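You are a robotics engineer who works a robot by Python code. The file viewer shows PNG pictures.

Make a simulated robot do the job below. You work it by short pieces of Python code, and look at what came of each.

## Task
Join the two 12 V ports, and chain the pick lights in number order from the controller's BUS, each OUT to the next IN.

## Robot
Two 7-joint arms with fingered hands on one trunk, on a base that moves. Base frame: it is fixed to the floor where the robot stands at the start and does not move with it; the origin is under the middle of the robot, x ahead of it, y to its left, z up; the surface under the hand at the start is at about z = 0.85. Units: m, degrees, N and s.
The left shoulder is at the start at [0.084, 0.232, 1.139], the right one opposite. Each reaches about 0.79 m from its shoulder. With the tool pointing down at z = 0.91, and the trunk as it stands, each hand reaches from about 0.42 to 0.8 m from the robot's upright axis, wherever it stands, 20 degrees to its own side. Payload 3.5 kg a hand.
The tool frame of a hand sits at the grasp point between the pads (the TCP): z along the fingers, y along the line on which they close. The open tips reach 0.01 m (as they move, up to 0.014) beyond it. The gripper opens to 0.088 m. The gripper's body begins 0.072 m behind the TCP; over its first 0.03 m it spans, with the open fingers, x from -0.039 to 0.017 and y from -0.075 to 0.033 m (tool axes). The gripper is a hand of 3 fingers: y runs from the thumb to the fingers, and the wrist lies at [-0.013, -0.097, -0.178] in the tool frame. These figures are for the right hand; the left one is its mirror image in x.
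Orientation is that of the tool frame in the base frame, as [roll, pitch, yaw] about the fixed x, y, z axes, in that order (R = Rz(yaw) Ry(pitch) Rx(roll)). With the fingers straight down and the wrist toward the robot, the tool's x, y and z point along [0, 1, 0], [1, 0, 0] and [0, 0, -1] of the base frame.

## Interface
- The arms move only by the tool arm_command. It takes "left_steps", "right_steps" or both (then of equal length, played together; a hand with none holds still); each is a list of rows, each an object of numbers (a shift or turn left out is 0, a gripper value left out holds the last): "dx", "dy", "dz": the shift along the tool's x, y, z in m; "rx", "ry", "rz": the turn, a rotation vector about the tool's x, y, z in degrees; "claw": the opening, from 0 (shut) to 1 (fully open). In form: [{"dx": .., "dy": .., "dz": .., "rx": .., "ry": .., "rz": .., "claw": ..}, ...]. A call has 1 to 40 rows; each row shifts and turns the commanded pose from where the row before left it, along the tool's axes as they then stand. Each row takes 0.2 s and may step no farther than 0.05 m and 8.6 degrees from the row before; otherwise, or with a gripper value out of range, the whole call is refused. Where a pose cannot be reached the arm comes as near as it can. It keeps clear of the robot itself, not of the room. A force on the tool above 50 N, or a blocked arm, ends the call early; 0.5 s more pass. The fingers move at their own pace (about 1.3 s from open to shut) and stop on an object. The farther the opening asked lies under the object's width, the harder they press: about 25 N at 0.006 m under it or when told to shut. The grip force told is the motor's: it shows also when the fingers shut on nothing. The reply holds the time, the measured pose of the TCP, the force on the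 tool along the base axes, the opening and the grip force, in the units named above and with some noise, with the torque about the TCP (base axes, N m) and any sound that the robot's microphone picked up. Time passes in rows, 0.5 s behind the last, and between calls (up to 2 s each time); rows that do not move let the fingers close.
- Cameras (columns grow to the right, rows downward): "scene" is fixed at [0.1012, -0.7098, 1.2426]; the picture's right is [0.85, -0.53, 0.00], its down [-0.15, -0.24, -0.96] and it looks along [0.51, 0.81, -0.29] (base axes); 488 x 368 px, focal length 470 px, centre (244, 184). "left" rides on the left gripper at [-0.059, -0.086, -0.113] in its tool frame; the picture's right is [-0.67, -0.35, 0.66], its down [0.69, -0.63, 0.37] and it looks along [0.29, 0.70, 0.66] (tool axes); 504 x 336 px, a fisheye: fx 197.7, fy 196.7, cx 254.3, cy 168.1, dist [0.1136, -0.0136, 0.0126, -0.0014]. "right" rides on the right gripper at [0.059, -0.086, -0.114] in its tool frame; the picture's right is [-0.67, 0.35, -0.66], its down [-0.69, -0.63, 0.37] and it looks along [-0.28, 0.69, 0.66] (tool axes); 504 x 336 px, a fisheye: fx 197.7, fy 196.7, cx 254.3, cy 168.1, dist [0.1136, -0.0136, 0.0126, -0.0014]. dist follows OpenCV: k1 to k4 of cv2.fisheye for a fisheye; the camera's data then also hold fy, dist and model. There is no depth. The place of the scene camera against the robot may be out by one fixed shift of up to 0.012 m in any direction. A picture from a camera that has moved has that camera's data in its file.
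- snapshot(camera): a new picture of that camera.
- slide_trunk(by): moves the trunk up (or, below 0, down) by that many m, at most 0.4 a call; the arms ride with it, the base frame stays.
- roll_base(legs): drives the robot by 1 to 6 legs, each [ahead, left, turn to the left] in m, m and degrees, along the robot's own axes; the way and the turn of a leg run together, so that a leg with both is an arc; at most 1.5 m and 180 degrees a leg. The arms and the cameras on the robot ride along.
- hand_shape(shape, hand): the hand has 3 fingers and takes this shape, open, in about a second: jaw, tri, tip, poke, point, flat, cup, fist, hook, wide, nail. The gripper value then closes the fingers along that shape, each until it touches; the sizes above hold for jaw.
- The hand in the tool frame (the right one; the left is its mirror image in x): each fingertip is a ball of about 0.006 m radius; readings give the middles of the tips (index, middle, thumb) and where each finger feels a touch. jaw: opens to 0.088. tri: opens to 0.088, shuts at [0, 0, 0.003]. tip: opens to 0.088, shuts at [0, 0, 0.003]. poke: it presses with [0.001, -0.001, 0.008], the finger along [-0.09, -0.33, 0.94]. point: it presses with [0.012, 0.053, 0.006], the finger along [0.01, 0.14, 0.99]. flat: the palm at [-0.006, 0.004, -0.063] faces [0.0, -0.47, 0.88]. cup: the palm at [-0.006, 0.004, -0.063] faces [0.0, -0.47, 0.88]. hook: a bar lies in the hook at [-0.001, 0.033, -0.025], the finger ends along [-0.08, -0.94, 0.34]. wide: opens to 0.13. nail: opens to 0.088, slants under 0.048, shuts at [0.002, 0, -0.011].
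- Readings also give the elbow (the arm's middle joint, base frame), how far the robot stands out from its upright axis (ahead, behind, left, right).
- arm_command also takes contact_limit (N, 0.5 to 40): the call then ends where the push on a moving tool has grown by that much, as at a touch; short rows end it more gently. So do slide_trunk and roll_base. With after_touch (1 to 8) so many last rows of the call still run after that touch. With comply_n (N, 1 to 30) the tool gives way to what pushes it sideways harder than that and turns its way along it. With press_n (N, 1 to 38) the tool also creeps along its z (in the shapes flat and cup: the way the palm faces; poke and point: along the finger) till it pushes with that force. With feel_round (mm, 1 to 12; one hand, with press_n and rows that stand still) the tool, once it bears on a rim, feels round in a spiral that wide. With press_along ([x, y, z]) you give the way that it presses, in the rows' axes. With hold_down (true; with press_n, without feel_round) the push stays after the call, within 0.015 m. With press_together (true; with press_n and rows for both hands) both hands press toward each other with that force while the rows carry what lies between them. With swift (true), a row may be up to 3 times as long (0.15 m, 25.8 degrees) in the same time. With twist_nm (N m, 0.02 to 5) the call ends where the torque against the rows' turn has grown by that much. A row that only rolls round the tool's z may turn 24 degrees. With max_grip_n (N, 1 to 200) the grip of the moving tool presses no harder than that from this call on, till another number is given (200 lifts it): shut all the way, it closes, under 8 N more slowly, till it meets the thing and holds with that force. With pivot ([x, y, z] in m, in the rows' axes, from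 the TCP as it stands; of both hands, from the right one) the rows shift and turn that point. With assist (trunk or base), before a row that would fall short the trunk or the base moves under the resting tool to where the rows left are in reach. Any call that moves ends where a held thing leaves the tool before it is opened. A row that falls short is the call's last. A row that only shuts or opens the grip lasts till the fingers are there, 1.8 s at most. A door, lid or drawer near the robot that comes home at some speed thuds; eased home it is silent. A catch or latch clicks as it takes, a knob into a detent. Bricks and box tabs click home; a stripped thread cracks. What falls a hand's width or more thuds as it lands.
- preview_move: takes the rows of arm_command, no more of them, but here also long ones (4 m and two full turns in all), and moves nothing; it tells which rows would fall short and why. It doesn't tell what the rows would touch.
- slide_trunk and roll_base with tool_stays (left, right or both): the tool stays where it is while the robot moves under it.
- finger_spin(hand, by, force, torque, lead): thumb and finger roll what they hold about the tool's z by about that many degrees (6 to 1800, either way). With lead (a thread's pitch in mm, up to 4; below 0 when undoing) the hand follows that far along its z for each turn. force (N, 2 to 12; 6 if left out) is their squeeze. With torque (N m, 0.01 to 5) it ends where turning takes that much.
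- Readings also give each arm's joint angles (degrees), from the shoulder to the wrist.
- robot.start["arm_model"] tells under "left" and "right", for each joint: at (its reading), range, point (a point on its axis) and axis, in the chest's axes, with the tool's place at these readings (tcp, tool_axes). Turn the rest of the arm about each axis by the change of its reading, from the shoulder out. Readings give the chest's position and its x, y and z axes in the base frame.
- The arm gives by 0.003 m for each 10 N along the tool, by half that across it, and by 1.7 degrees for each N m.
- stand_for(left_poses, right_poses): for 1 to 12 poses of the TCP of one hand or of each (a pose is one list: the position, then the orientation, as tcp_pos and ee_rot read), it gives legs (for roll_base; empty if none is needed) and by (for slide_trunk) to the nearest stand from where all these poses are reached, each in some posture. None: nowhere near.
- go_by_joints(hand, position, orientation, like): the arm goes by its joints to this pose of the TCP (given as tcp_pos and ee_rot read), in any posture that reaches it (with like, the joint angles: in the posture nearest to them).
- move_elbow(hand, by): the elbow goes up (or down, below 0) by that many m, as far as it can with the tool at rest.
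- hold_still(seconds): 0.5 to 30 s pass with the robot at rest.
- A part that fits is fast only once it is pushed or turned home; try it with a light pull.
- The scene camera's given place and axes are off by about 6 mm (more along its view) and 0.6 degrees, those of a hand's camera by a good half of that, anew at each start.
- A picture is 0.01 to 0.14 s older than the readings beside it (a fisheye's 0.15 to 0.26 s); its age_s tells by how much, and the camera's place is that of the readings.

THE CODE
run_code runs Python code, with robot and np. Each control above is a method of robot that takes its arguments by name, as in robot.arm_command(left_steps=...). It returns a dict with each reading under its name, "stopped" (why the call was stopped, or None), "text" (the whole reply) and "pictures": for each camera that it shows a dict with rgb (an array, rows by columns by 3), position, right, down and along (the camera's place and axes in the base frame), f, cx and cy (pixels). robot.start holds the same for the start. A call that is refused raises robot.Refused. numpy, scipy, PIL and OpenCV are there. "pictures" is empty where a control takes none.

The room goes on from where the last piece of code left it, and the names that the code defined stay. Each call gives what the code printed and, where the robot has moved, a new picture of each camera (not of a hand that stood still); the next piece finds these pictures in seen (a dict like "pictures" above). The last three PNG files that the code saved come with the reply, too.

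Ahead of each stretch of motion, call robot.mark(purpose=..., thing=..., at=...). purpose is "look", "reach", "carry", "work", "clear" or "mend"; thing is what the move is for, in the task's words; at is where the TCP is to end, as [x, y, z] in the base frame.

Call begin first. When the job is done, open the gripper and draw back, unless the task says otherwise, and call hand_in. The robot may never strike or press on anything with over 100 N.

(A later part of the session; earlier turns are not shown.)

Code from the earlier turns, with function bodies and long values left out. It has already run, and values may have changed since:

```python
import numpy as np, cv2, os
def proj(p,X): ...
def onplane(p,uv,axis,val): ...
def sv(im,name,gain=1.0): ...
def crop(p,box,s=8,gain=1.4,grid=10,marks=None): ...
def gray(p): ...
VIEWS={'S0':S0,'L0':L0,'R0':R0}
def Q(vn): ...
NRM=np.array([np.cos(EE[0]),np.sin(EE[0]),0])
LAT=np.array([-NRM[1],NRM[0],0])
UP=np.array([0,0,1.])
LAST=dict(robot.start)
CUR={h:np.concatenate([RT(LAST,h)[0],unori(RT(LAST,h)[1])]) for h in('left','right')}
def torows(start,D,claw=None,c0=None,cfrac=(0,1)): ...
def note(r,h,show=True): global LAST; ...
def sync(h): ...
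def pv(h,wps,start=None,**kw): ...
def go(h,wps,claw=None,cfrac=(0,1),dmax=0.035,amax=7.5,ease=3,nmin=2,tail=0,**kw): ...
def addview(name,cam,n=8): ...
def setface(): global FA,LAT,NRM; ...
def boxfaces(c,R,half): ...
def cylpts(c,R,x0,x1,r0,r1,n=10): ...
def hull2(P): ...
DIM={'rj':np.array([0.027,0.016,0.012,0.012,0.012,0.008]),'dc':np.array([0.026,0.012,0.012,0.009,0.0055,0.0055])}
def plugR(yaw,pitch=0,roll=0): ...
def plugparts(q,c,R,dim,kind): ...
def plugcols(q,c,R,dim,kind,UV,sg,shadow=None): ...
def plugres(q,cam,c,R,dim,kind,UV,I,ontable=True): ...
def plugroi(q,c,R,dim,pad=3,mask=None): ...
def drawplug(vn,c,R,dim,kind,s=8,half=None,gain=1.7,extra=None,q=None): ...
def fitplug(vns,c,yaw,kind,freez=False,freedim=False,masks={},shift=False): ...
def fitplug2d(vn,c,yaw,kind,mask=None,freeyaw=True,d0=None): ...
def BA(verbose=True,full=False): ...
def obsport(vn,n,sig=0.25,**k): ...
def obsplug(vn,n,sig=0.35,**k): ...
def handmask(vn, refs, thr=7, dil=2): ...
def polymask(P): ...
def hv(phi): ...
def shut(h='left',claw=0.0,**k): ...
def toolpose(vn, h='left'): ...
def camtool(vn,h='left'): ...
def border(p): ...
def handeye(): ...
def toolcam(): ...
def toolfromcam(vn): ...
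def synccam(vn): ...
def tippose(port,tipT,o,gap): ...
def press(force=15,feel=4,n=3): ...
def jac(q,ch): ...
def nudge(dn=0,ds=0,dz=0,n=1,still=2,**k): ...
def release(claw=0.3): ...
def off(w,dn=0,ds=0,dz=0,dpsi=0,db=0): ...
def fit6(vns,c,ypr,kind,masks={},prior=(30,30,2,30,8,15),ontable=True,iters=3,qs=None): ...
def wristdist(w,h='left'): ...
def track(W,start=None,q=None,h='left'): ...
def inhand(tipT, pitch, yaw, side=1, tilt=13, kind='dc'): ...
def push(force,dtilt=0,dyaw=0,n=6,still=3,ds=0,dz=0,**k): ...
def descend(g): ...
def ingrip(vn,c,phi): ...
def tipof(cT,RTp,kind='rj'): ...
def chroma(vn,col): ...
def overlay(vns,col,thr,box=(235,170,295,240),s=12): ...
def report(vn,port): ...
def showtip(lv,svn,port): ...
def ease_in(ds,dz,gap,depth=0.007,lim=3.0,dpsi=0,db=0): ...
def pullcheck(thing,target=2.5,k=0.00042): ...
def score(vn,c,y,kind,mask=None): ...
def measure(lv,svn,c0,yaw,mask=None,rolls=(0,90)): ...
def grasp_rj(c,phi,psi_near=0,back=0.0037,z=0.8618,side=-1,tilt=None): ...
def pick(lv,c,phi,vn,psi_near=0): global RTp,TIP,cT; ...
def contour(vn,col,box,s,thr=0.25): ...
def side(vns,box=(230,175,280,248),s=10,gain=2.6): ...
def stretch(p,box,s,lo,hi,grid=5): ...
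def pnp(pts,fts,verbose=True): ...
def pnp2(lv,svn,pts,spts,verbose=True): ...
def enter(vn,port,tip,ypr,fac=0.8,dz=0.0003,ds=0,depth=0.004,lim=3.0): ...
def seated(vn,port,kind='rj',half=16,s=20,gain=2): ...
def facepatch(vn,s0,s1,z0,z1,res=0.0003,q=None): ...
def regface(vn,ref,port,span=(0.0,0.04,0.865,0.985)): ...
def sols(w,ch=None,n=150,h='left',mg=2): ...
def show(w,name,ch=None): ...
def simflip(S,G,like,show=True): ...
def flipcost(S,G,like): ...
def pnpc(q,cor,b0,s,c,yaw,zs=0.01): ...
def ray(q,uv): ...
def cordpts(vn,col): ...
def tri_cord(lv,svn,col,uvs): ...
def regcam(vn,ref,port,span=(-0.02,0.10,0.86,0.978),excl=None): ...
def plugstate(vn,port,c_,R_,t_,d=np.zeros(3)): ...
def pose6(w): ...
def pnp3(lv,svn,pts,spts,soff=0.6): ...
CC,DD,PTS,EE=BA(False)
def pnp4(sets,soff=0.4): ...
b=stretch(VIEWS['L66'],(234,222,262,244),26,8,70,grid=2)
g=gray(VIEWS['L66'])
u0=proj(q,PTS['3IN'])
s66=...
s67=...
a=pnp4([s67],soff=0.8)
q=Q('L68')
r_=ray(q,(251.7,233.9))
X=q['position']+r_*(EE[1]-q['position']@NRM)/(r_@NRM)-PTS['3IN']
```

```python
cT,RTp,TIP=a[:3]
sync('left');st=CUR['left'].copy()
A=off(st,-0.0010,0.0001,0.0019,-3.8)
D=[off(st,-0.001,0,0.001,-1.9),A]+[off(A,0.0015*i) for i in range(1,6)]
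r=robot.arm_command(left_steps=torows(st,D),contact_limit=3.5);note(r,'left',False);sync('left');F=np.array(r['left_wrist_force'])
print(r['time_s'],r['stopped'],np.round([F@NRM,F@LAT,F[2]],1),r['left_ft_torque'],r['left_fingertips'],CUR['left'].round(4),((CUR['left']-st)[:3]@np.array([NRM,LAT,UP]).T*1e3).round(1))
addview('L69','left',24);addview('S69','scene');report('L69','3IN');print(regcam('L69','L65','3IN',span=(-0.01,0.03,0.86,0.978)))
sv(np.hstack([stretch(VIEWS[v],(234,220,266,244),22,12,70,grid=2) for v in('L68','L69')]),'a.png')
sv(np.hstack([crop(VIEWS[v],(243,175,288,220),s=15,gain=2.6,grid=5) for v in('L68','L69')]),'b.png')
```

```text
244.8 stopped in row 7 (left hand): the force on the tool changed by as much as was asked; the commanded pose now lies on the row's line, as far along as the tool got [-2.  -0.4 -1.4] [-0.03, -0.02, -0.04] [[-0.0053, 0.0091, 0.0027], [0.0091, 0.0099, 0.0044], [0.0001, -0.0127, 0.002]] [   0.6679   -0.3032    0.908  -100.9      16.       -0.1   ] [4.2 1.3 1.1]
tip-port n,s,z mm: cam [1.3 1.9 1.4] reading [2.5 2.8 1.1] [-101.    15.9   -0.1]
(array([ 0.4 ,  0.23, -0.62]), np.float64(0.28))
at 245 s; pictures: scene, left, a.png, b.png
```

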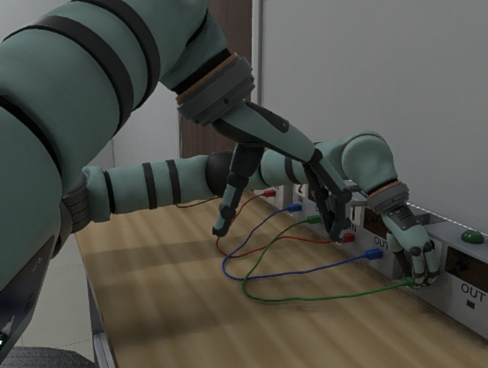

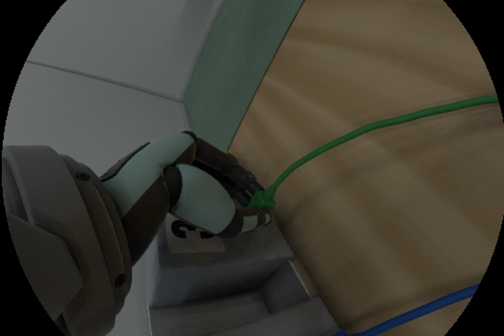

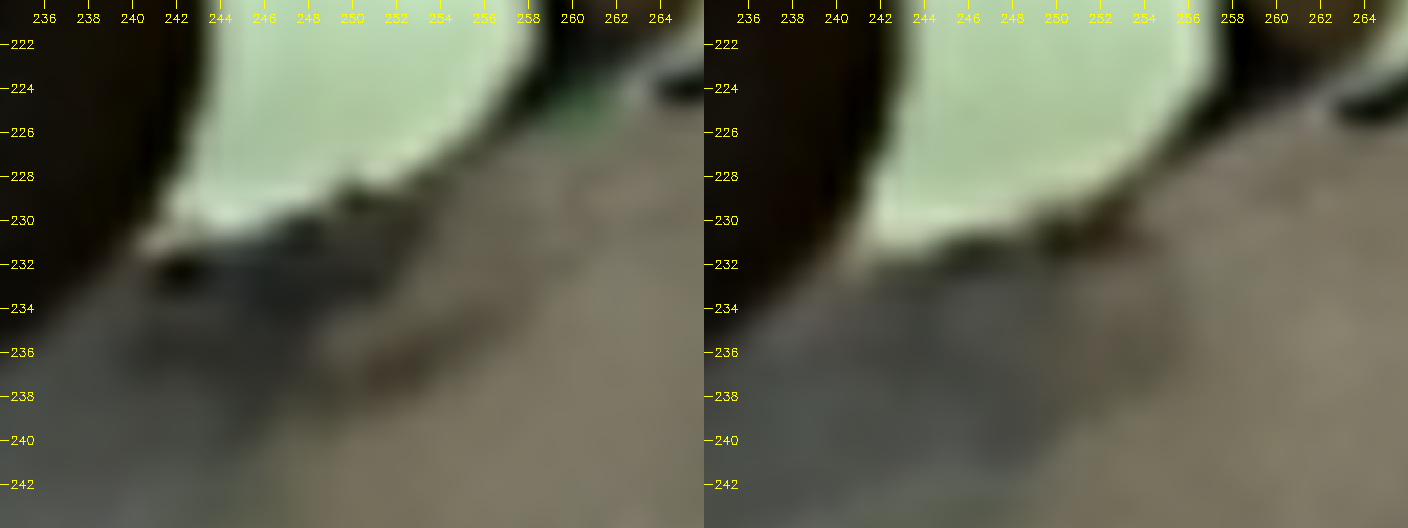

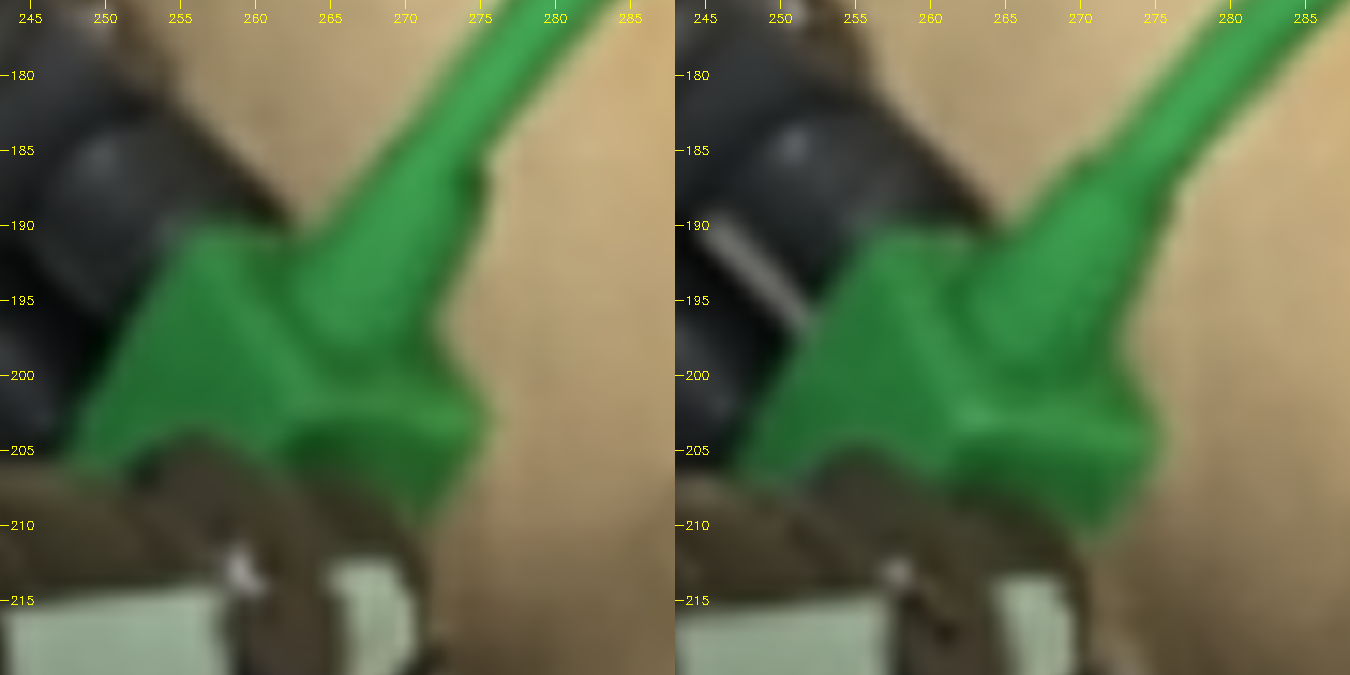

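```python
r=push(21,dyaw=-1,n=8,still=6)
print(r['left_finger_force'],r['left_opening'])
addview('L70','left',16);addview('S70','scene')
sv(np.hstack([seated('L70','3IN',half=36,s=9,gain=2.6),seated('S70','3IN',half=27,s=12,gain=2.4)]),'c.png')
sv(np.hstack([crop(VIEWS[v],(243,175,288,220),s=15,gain=2.6,grid=5) for v in('L69','L70')]),'b.png')
```

```text
t 248.0 stop None F n,s,z [-17.7  -0.3  -1.3] T n,s,z [-0.01  0.04 -0.02] moved n,s,z mm [10.6 -2.7  1.7] TCP to face 0.0166 [-101.9   15.5   -0.2] [[-0.0067, 0.0099, 0.004], [0.0091, 0.0092, 0.003], [-0.0065, -0.0123, 0.0023]] []
25.6 0.0076
at 248 s; pictures: scene, left, c.png, b.png
```

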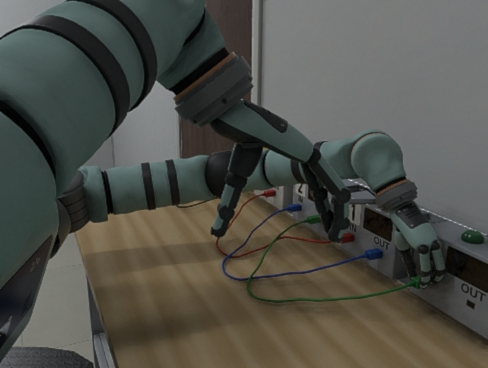

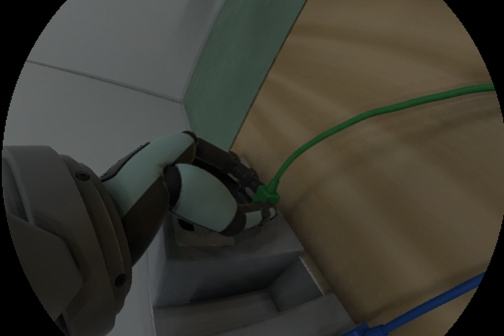

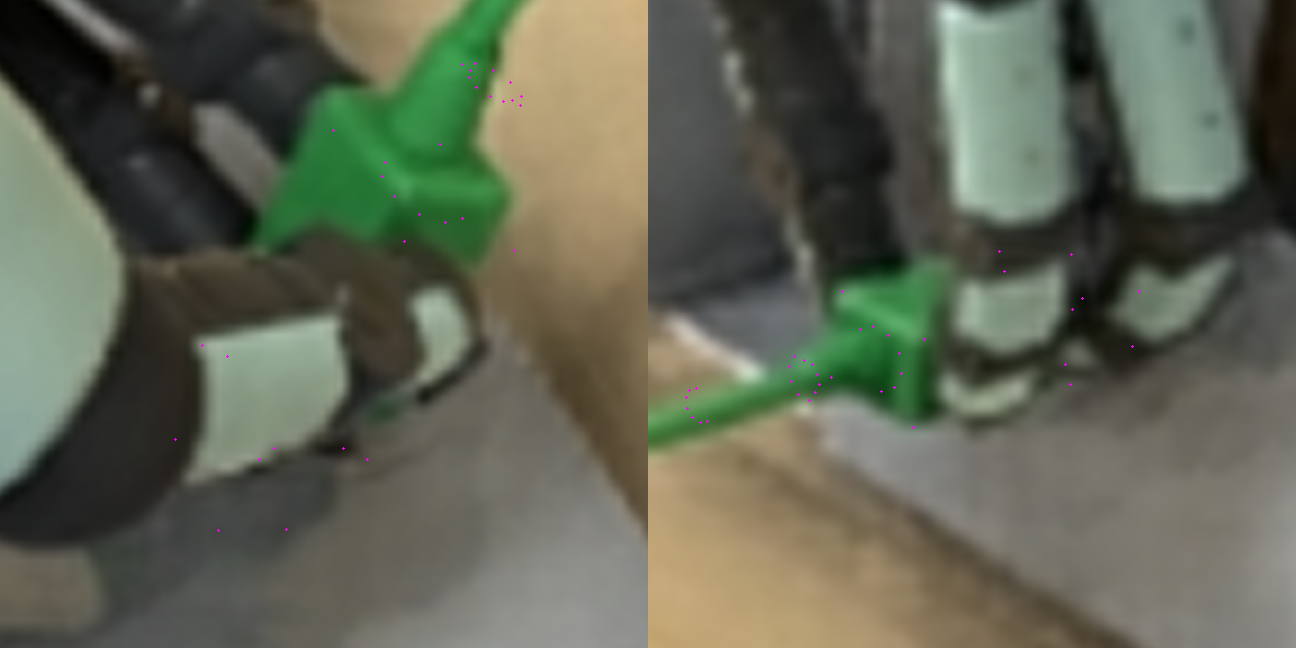

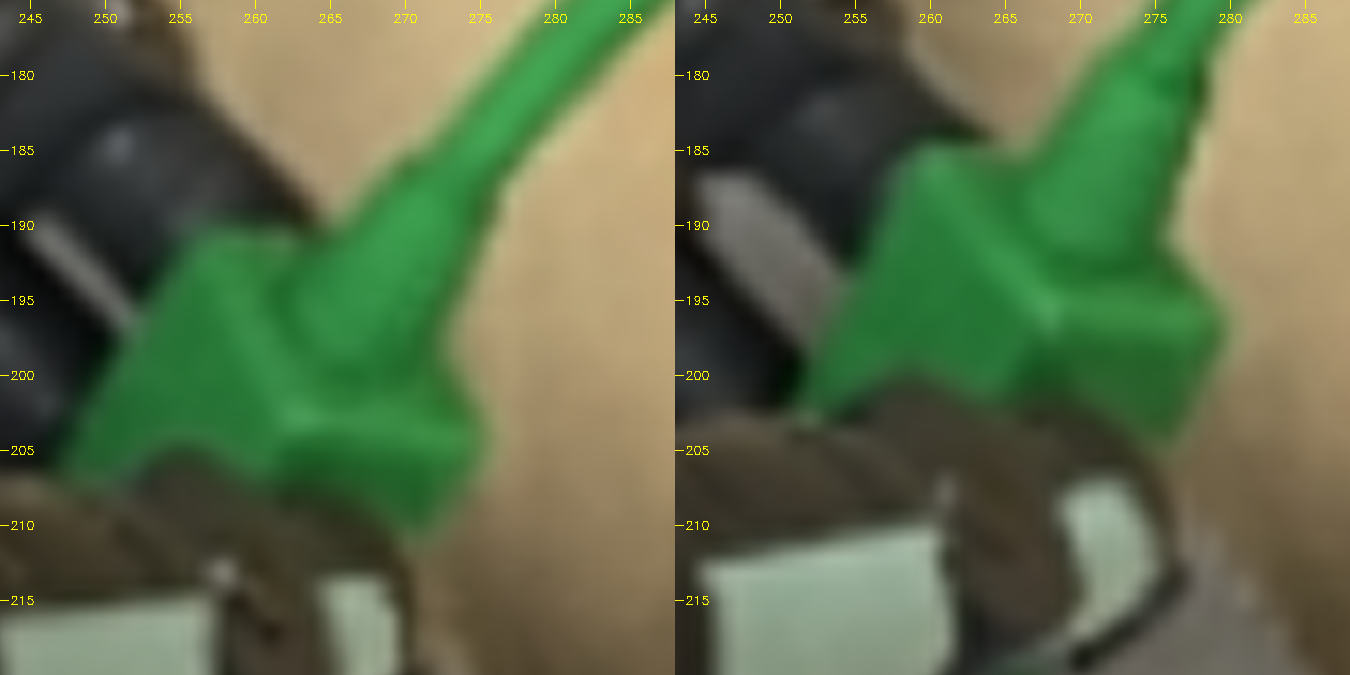

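```python
d,_=regcam('L70','L65','3IN',span=(-0.01,0.03,0.86,0.978));print(d,_)
sv(crop(VIEWS['S70'],(402,266,440,294),s=24,gain=2.6,grid=2),'a.png')
u=proj(Q('S70'),PTS['3IN']-DIM['rj'][0]/2*NRM+0.004*NRM).astype(int)-27
f=lambda x,y:(u[0]+(x-648)/12,u[1]+y/12)
s70=('L70','S70',{'tl':(267.8,195.5),'bl':(279.2,196.0),'tr':(259.3,185.0),'boot':(275.8,178.3)},{'tl':f(838,293),'tr':f(917,335),'br':f(915,418)});print(s70)
a=pnp4([s70],soff=0.8);plugstate('L70','3IN',*a[:3],d);plugstate('L70','3IN',*a[:3])
```

```text
[ 0.63 -0.5   0.1 ] 0.18
('L70', 'S70', {'tl': (267.8, 195.5), 'bl': (279.2, 196.0), 'tr': (259.3, 185.0), 'boot': (275.8, 178.3)}, {'tl': (np.float64(410.8333333333333), np.float64(277.4166666666667)), 'tr': (np.float64(417.4166666666667), np.float64(280.9166666666667)), 'br': (np.float64(417.25), np.float64(287.8333333333333))})
centre [-2.7 -1.1  5.3] yaw(left+),pitch(down+),roll [ 6.9 -1.  -2.6] tip [21.4 -4.2 12.7] scene off [ 0.4 -0.1] res [-0.1  0.  -0.1  0.2  0.1 -0.3 -0.   0.3 -0.1  0.1  0.3 -0.3 -0.7  0.3  0.3  1.  -0.2 -0.5  0.6 -0.2]
tip n,s,z [ 8.1 -1.   1.1] centre [-17.3  -2.1   1.8] yaw 2.4 nose up -1.5 left up -2.5
tip n,s,z [ 7.5 -0.5  1. ] centre [-17.9  -1.6   1.7] yaw 2.4 nose up -1.5 left up -2.5
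at 248 s; pictures: a.png
```

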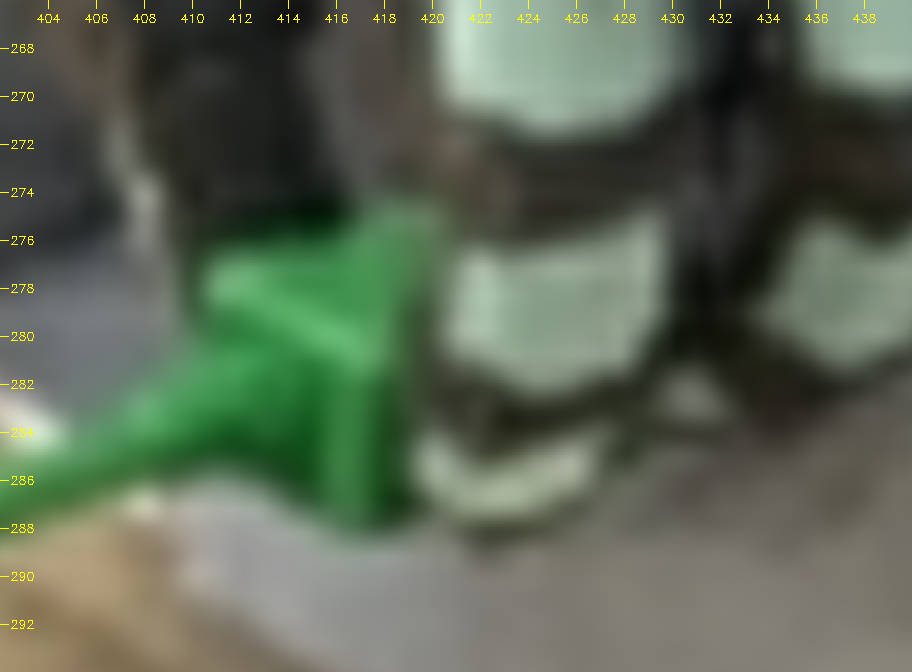

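```python
print(LAST['left_touch'])
r=push(22,dyaw=-3,ds=0.0023,dz=-0.001,n=4,still=4)
print(r['left_finger_force'],r['left_opening'],r['left_touch'])
addview('L71','left',16);addview('S71','scene')
sv(np.hstack([seated('L71','3IN',half=36,s=9,gain=2.6),seated('S71','3IN',half=27,s=12,gain=2.4)]),'c.png')
```

```text
[[-0.0084, 0.0074, 0.0031], [0.0091, 0.005, 0.0026], [-0.0049, -0.009, 0.0023]]
t 249.8 stop None F n,s,z [-20.   -2.   -1.5] T n,s,z [-0.02  0.07 -0.09] moved n,s,z mm [4.2 2.  0.1] TCP to face 0.0124 [-105.4   15.5   -0.2] [[-0.0074, 0.0103, 0.0031], [0.0078, 0.0095, 0.0036], [-0.007, -0.012, 0.0018]] ['heard: snap']
24.5 0.0084 [[-0.0079, 0.0081, 0.0036], [0.0064, 0.0062, 0.003], [-0.0075, -0.0081, 0.0017]]
at 250 s; pictures: scene, left, c.png
```

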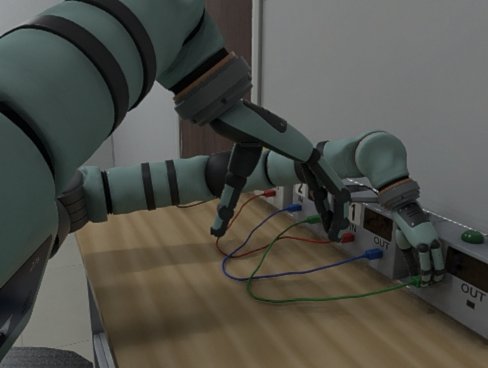

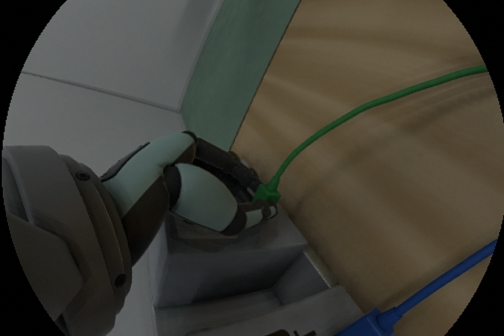

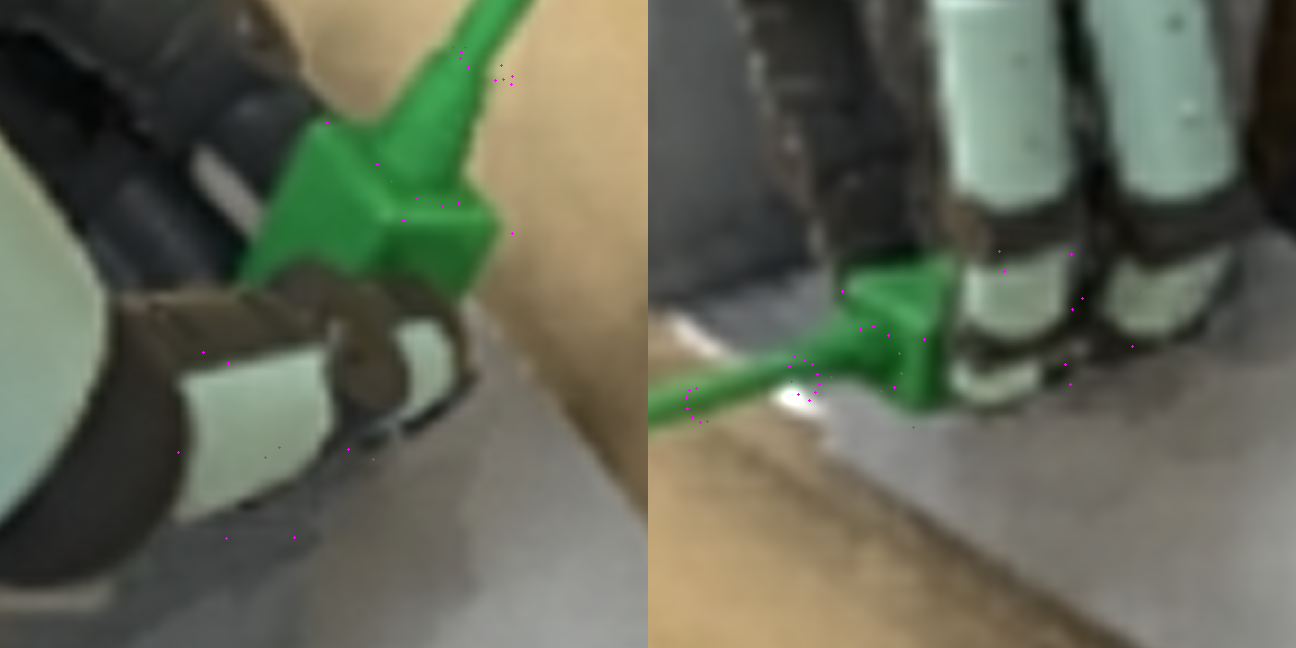

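```python
f=pullcheck("the green plug in pick light 3 IN",k=0.00048)
print(f,LAST['left_fingertips'],LAST['left_finger_force'])
addview('L72','left',8);addview('S72','scene')
sv(np.hstack([seated('S71','3IN',half=27,s=12,gain=2.4),seated('S72','3IN',half=27,s=12,gain=2.4)]),'c.png')
```

```text
t 251.1 stop None F n,s,z [-0.1 -3.8  1.2] now -0.4 TCP to face 0.0145 s -0.2133 z 0.9087 []
t 251.8 stop None F n,s,z [ 1.9 -4.8  0.8] now 2.4 TCP to face 0.0147 s -0.213 z 0.9087 []
2.4399007148475005 [[-0.0074, 0.0103, 0.0031], [0.0078, 0.0102, 0.0031], [-0.0055, -0.0115, 0.0022]] 25.5
at 252 s; pictures: scene, c.png
```

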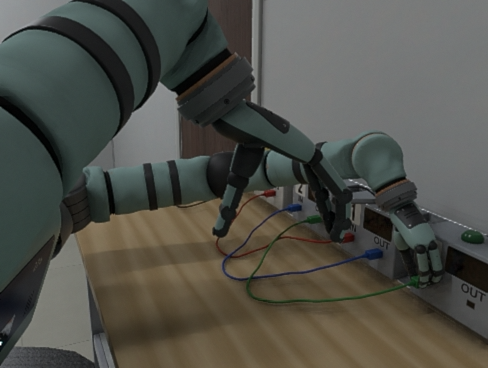

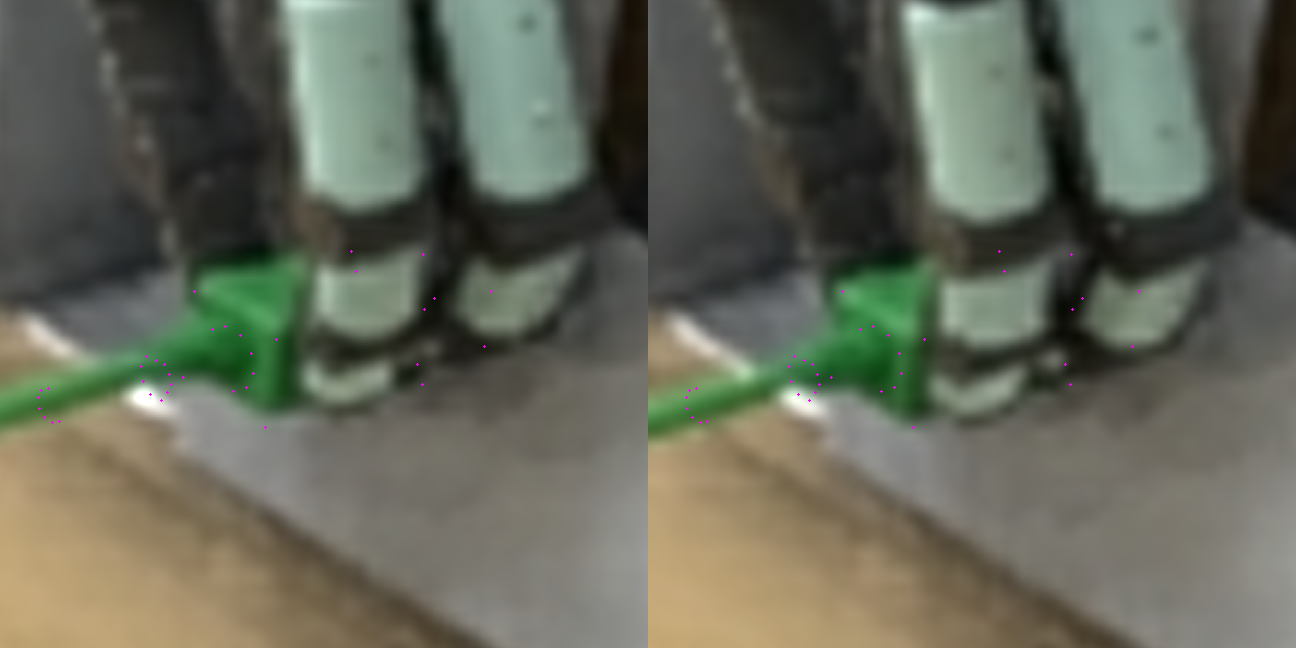

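```python
S=np.array([0.53,-0.22,0.99,-100,16,0])
robot.mark(purpose="clear",thing="green plug in pick light 3 IN",at=[0.53,-0.22,1.11])
release(0.3)
st=CUR['left'].copy();W=[off(st,-0.012,0,0.028),off(st,-0.055,0.012,0.06),S]
r=pv('left',W)
if 'every' in r['text'][:40]:
    r=go('left',W,ease=2,claw=1.0,cfrac=(0.4,1))
    if not r['stopped']:
        r=robot.slide_trunk(by=0.12);note(r,'left');sync('left');print(LAST['right_tcp_pos'])
addview('L73','left',8);addview('S73','scene',12);addview('R73','right',8)
sv(cv2.resize(VIEWS['S73']['rgb'],None,fx=3,fy=3,interpolation=cv2.INTER_CUBIC),'a.png',1.3)
ims=[seated('S73',p_,half=14,s=14) for p_ in('BUS','2IN','2OUT','1IN','1OUT','3IN')]
sv(np.vstack([np.hstack(ims[:3]),np.hstack(ims[3:])]),'b.png')
sv(crop(VIEWS['S73'],(222,140,300,205),s=14,gain=1.8),'c.png')
```

```text
open 0.0275 [-0.5, -0.6, 0.6] []
preview 8 rows: every row is in reach
left t 255.9 stopped None 
 pos [ 0.5285 -0.2208  0.992 ] ori [-100.4   16.2    0.1] F [-0.3, -0.1, 0.1] T [-0.03, -0.04, 0.02] open 0.0807 grip 0.0 
 q [111.1, 63.8, -53.0, 105.4, -112.0, 87.4, 150.4] elbow [0.5344, 0.1489, 1.059] chest [0.0719, -0.042, 0.9852]
left joints allow a turn about the tool's z of: [340.0, -30.0] |stops so far: 1
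left t 258.0 stopped None 
 pos [ 0.5293 -0.2196  1.1079] ori [-100.    15.7    0.3] F [-0.5, 0.0, -0.5] T [0.0, -0.02, -0.05] open 0.0811 grip 0.0 
 q [95.4, 54.0, -51.2, 93.2, -115.8, 86.8, 141.8] elbow [0.4937, 0.1478, 1.1772] chest [0.0228, -0.0141, 1.1196]
stops so far: 1
[0.3274, -0.4038, 1.2159]
at 262 s; pictures: scene, right, left, a.png, b.png, c.png
```

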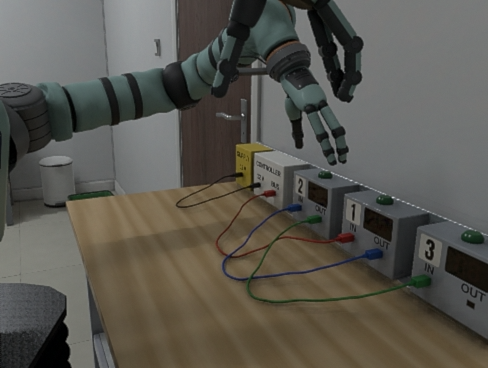

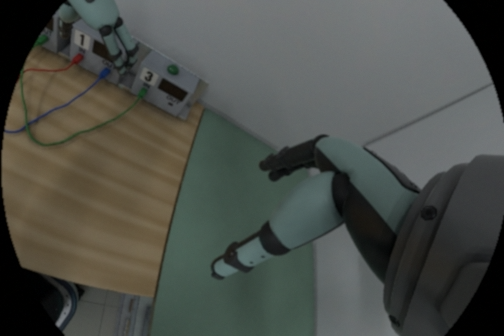

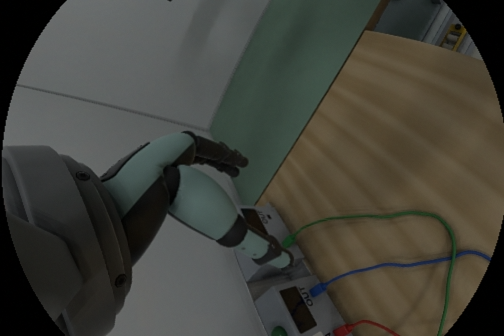

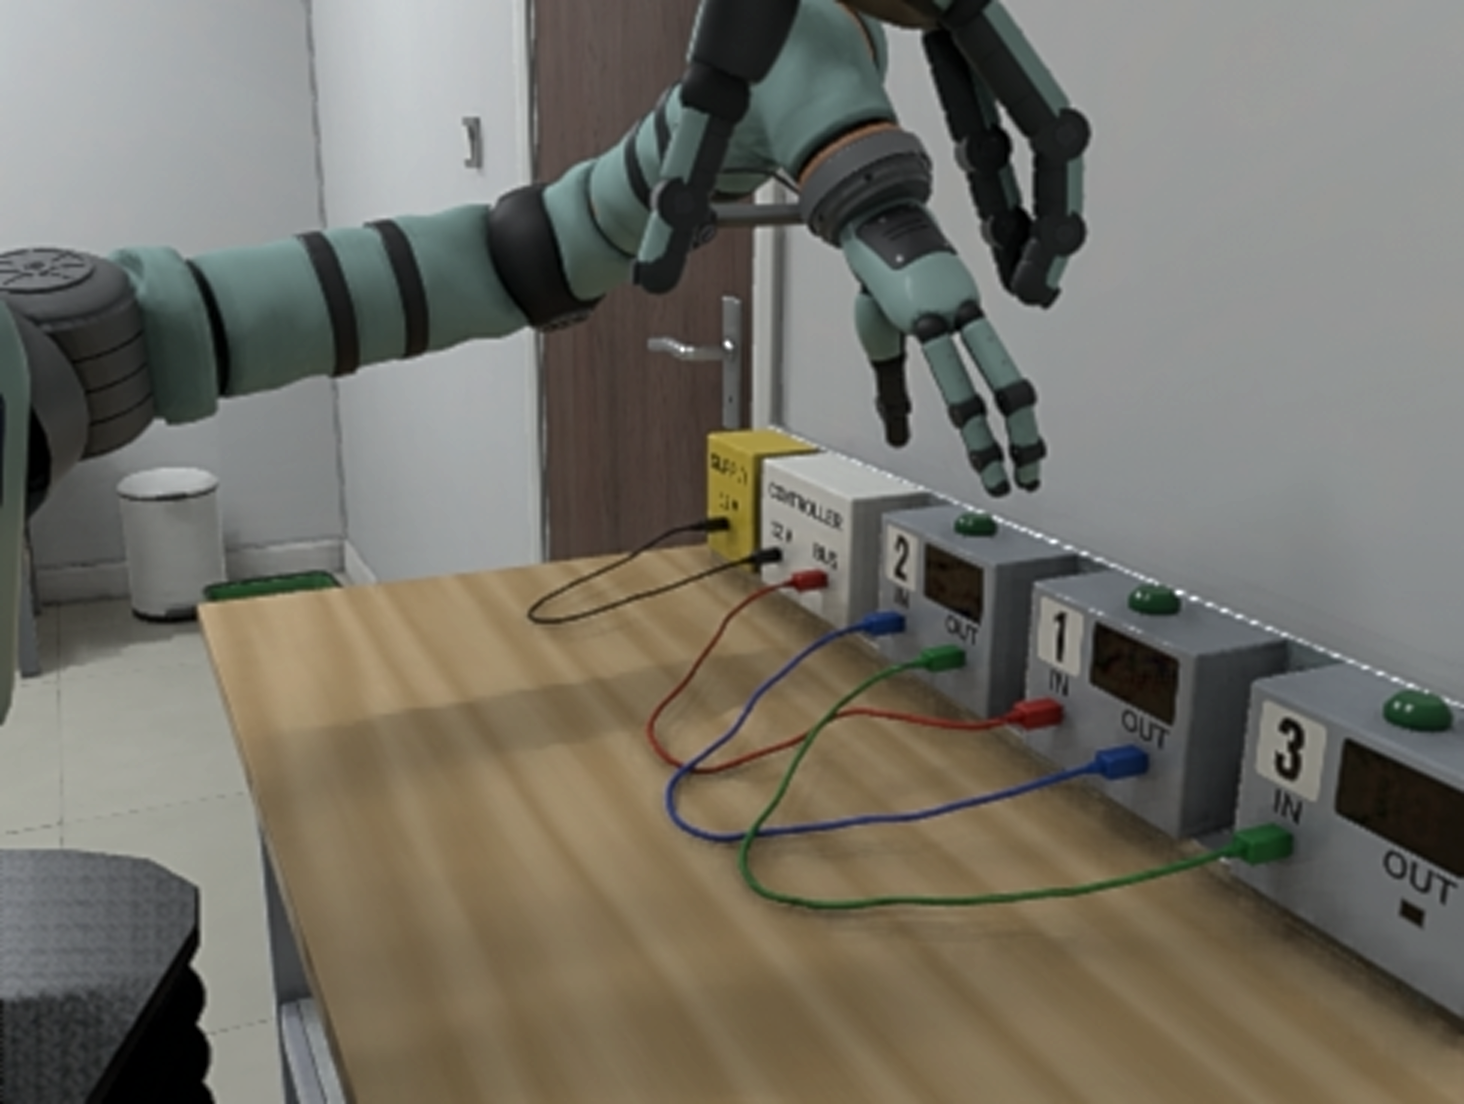

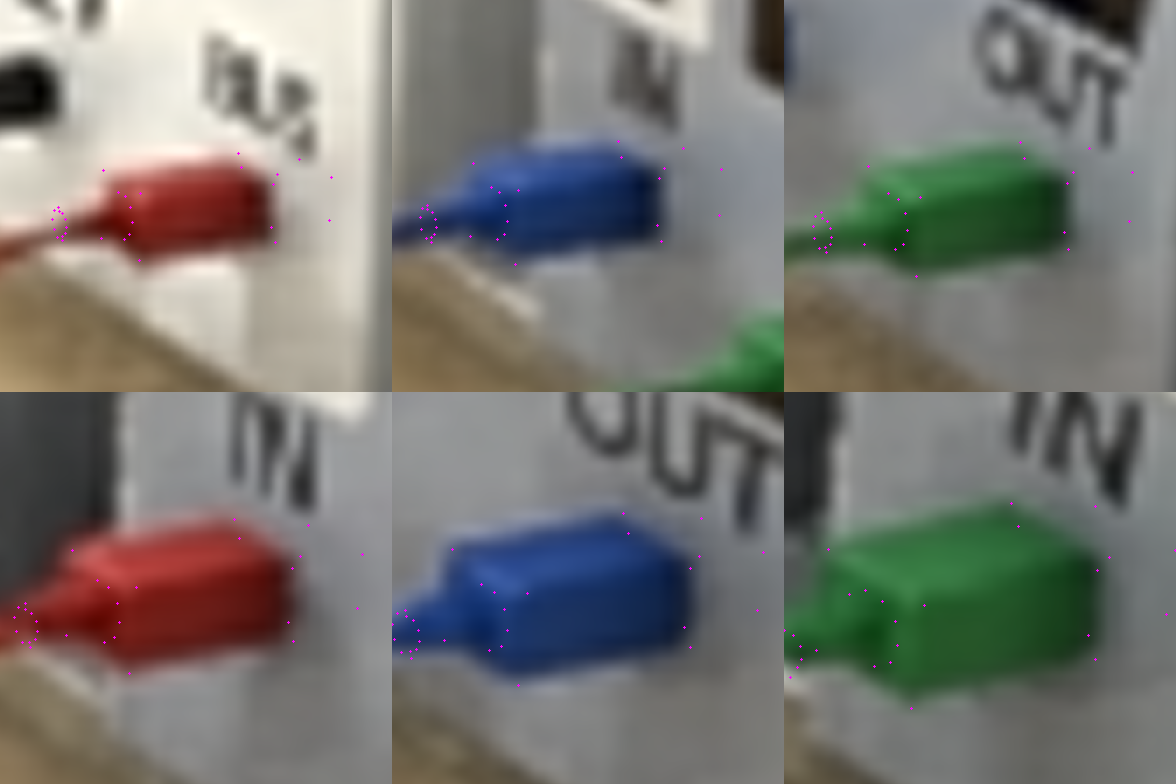

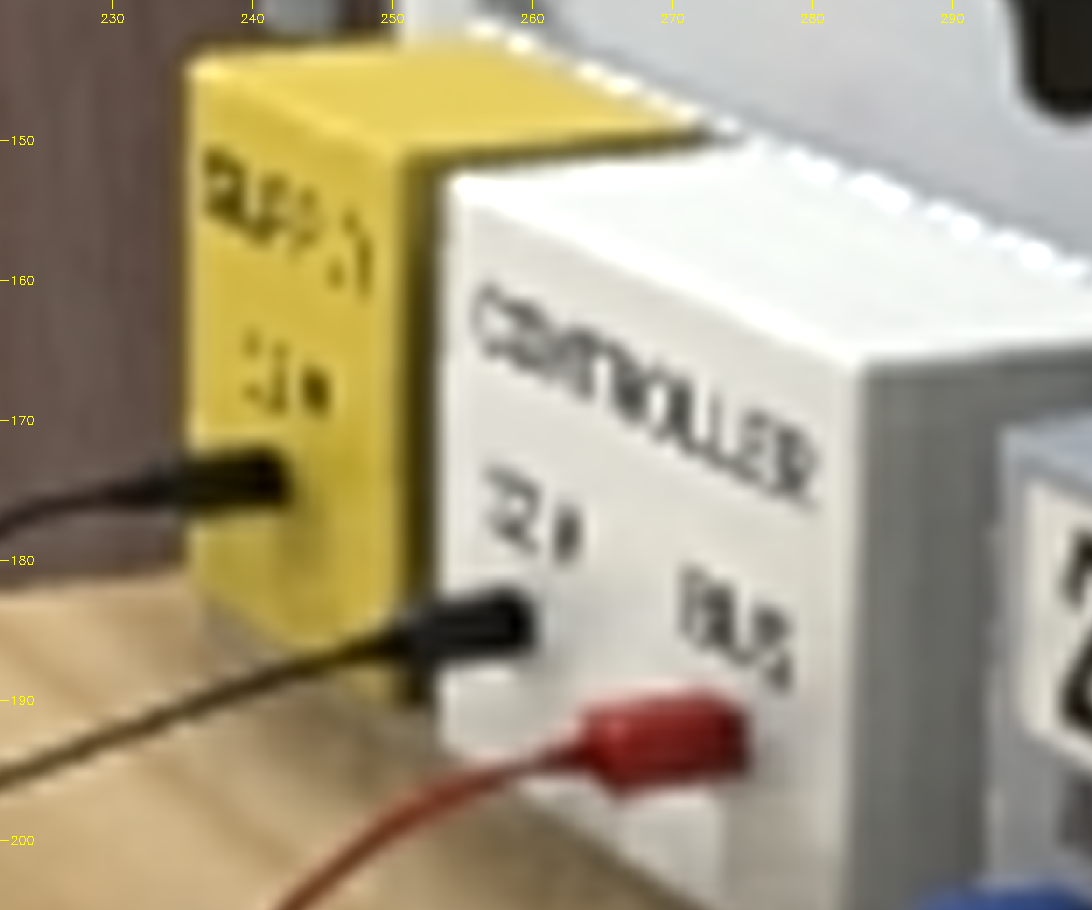

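```python
sv(np.hstack([seated('S73',p_,kind='dc',half=12,s=24,gain=2.0) for p_ in('SUP','C12')]),'a.png')
sv(np.hstack([cv2.resize(VIEWS[v]['rgb'],None,fx=1.6,fy=1.6,interpolation=cv2.INTER_CUBIC) for v in('S0','S73')]),'b.png',1.3)
print(LAST['left_opening'],LAST['right_opening'],LAST['left_wrist_force'],LAST['right_wrist_force'])
```

```text
0.0811 0.0876 [-0.5, 0.0, -0.5] [-0.4, 0.7, 0.1]
at 262 s; pictures: a.png, b.png
```

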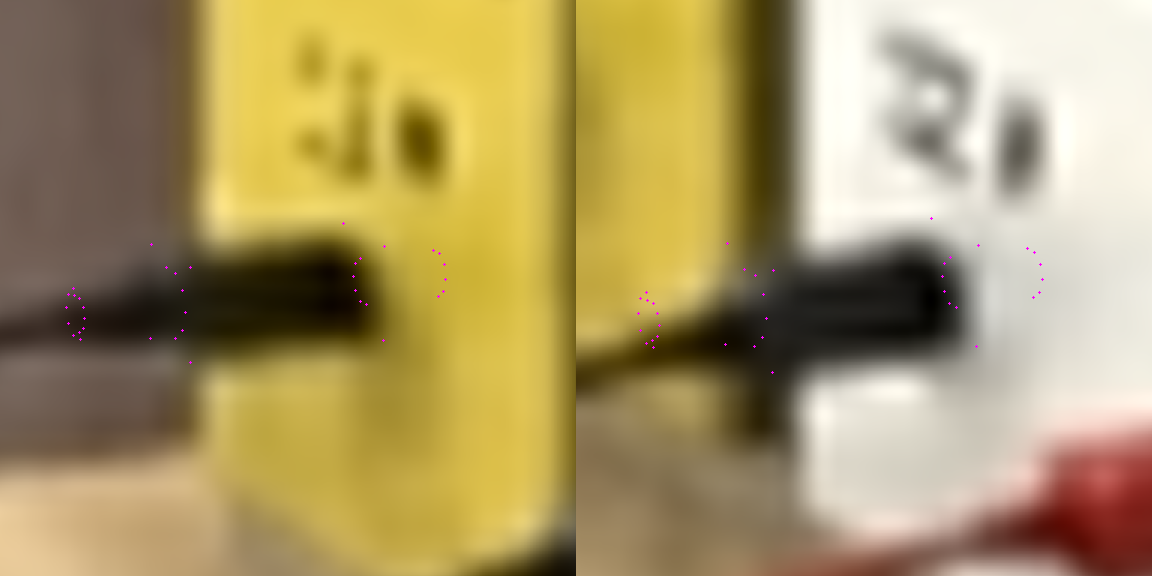

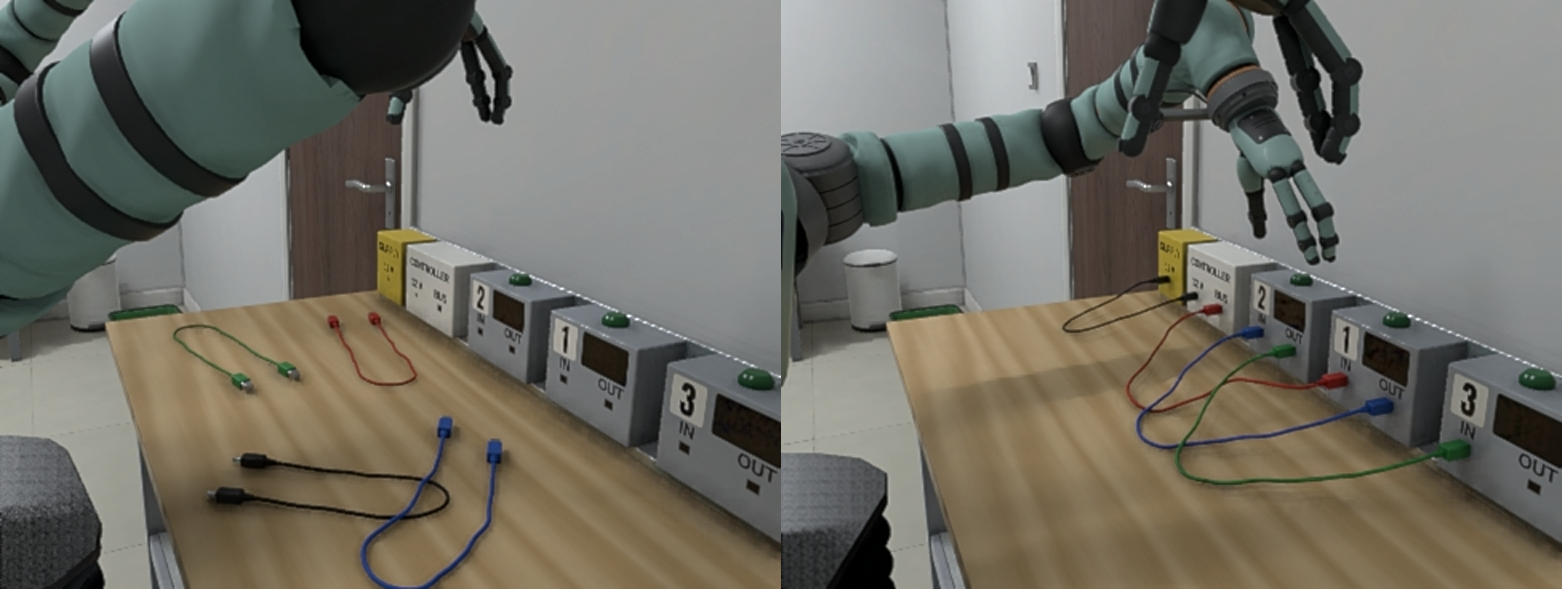

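Request:
hand_in()

```text
Handed in.
```

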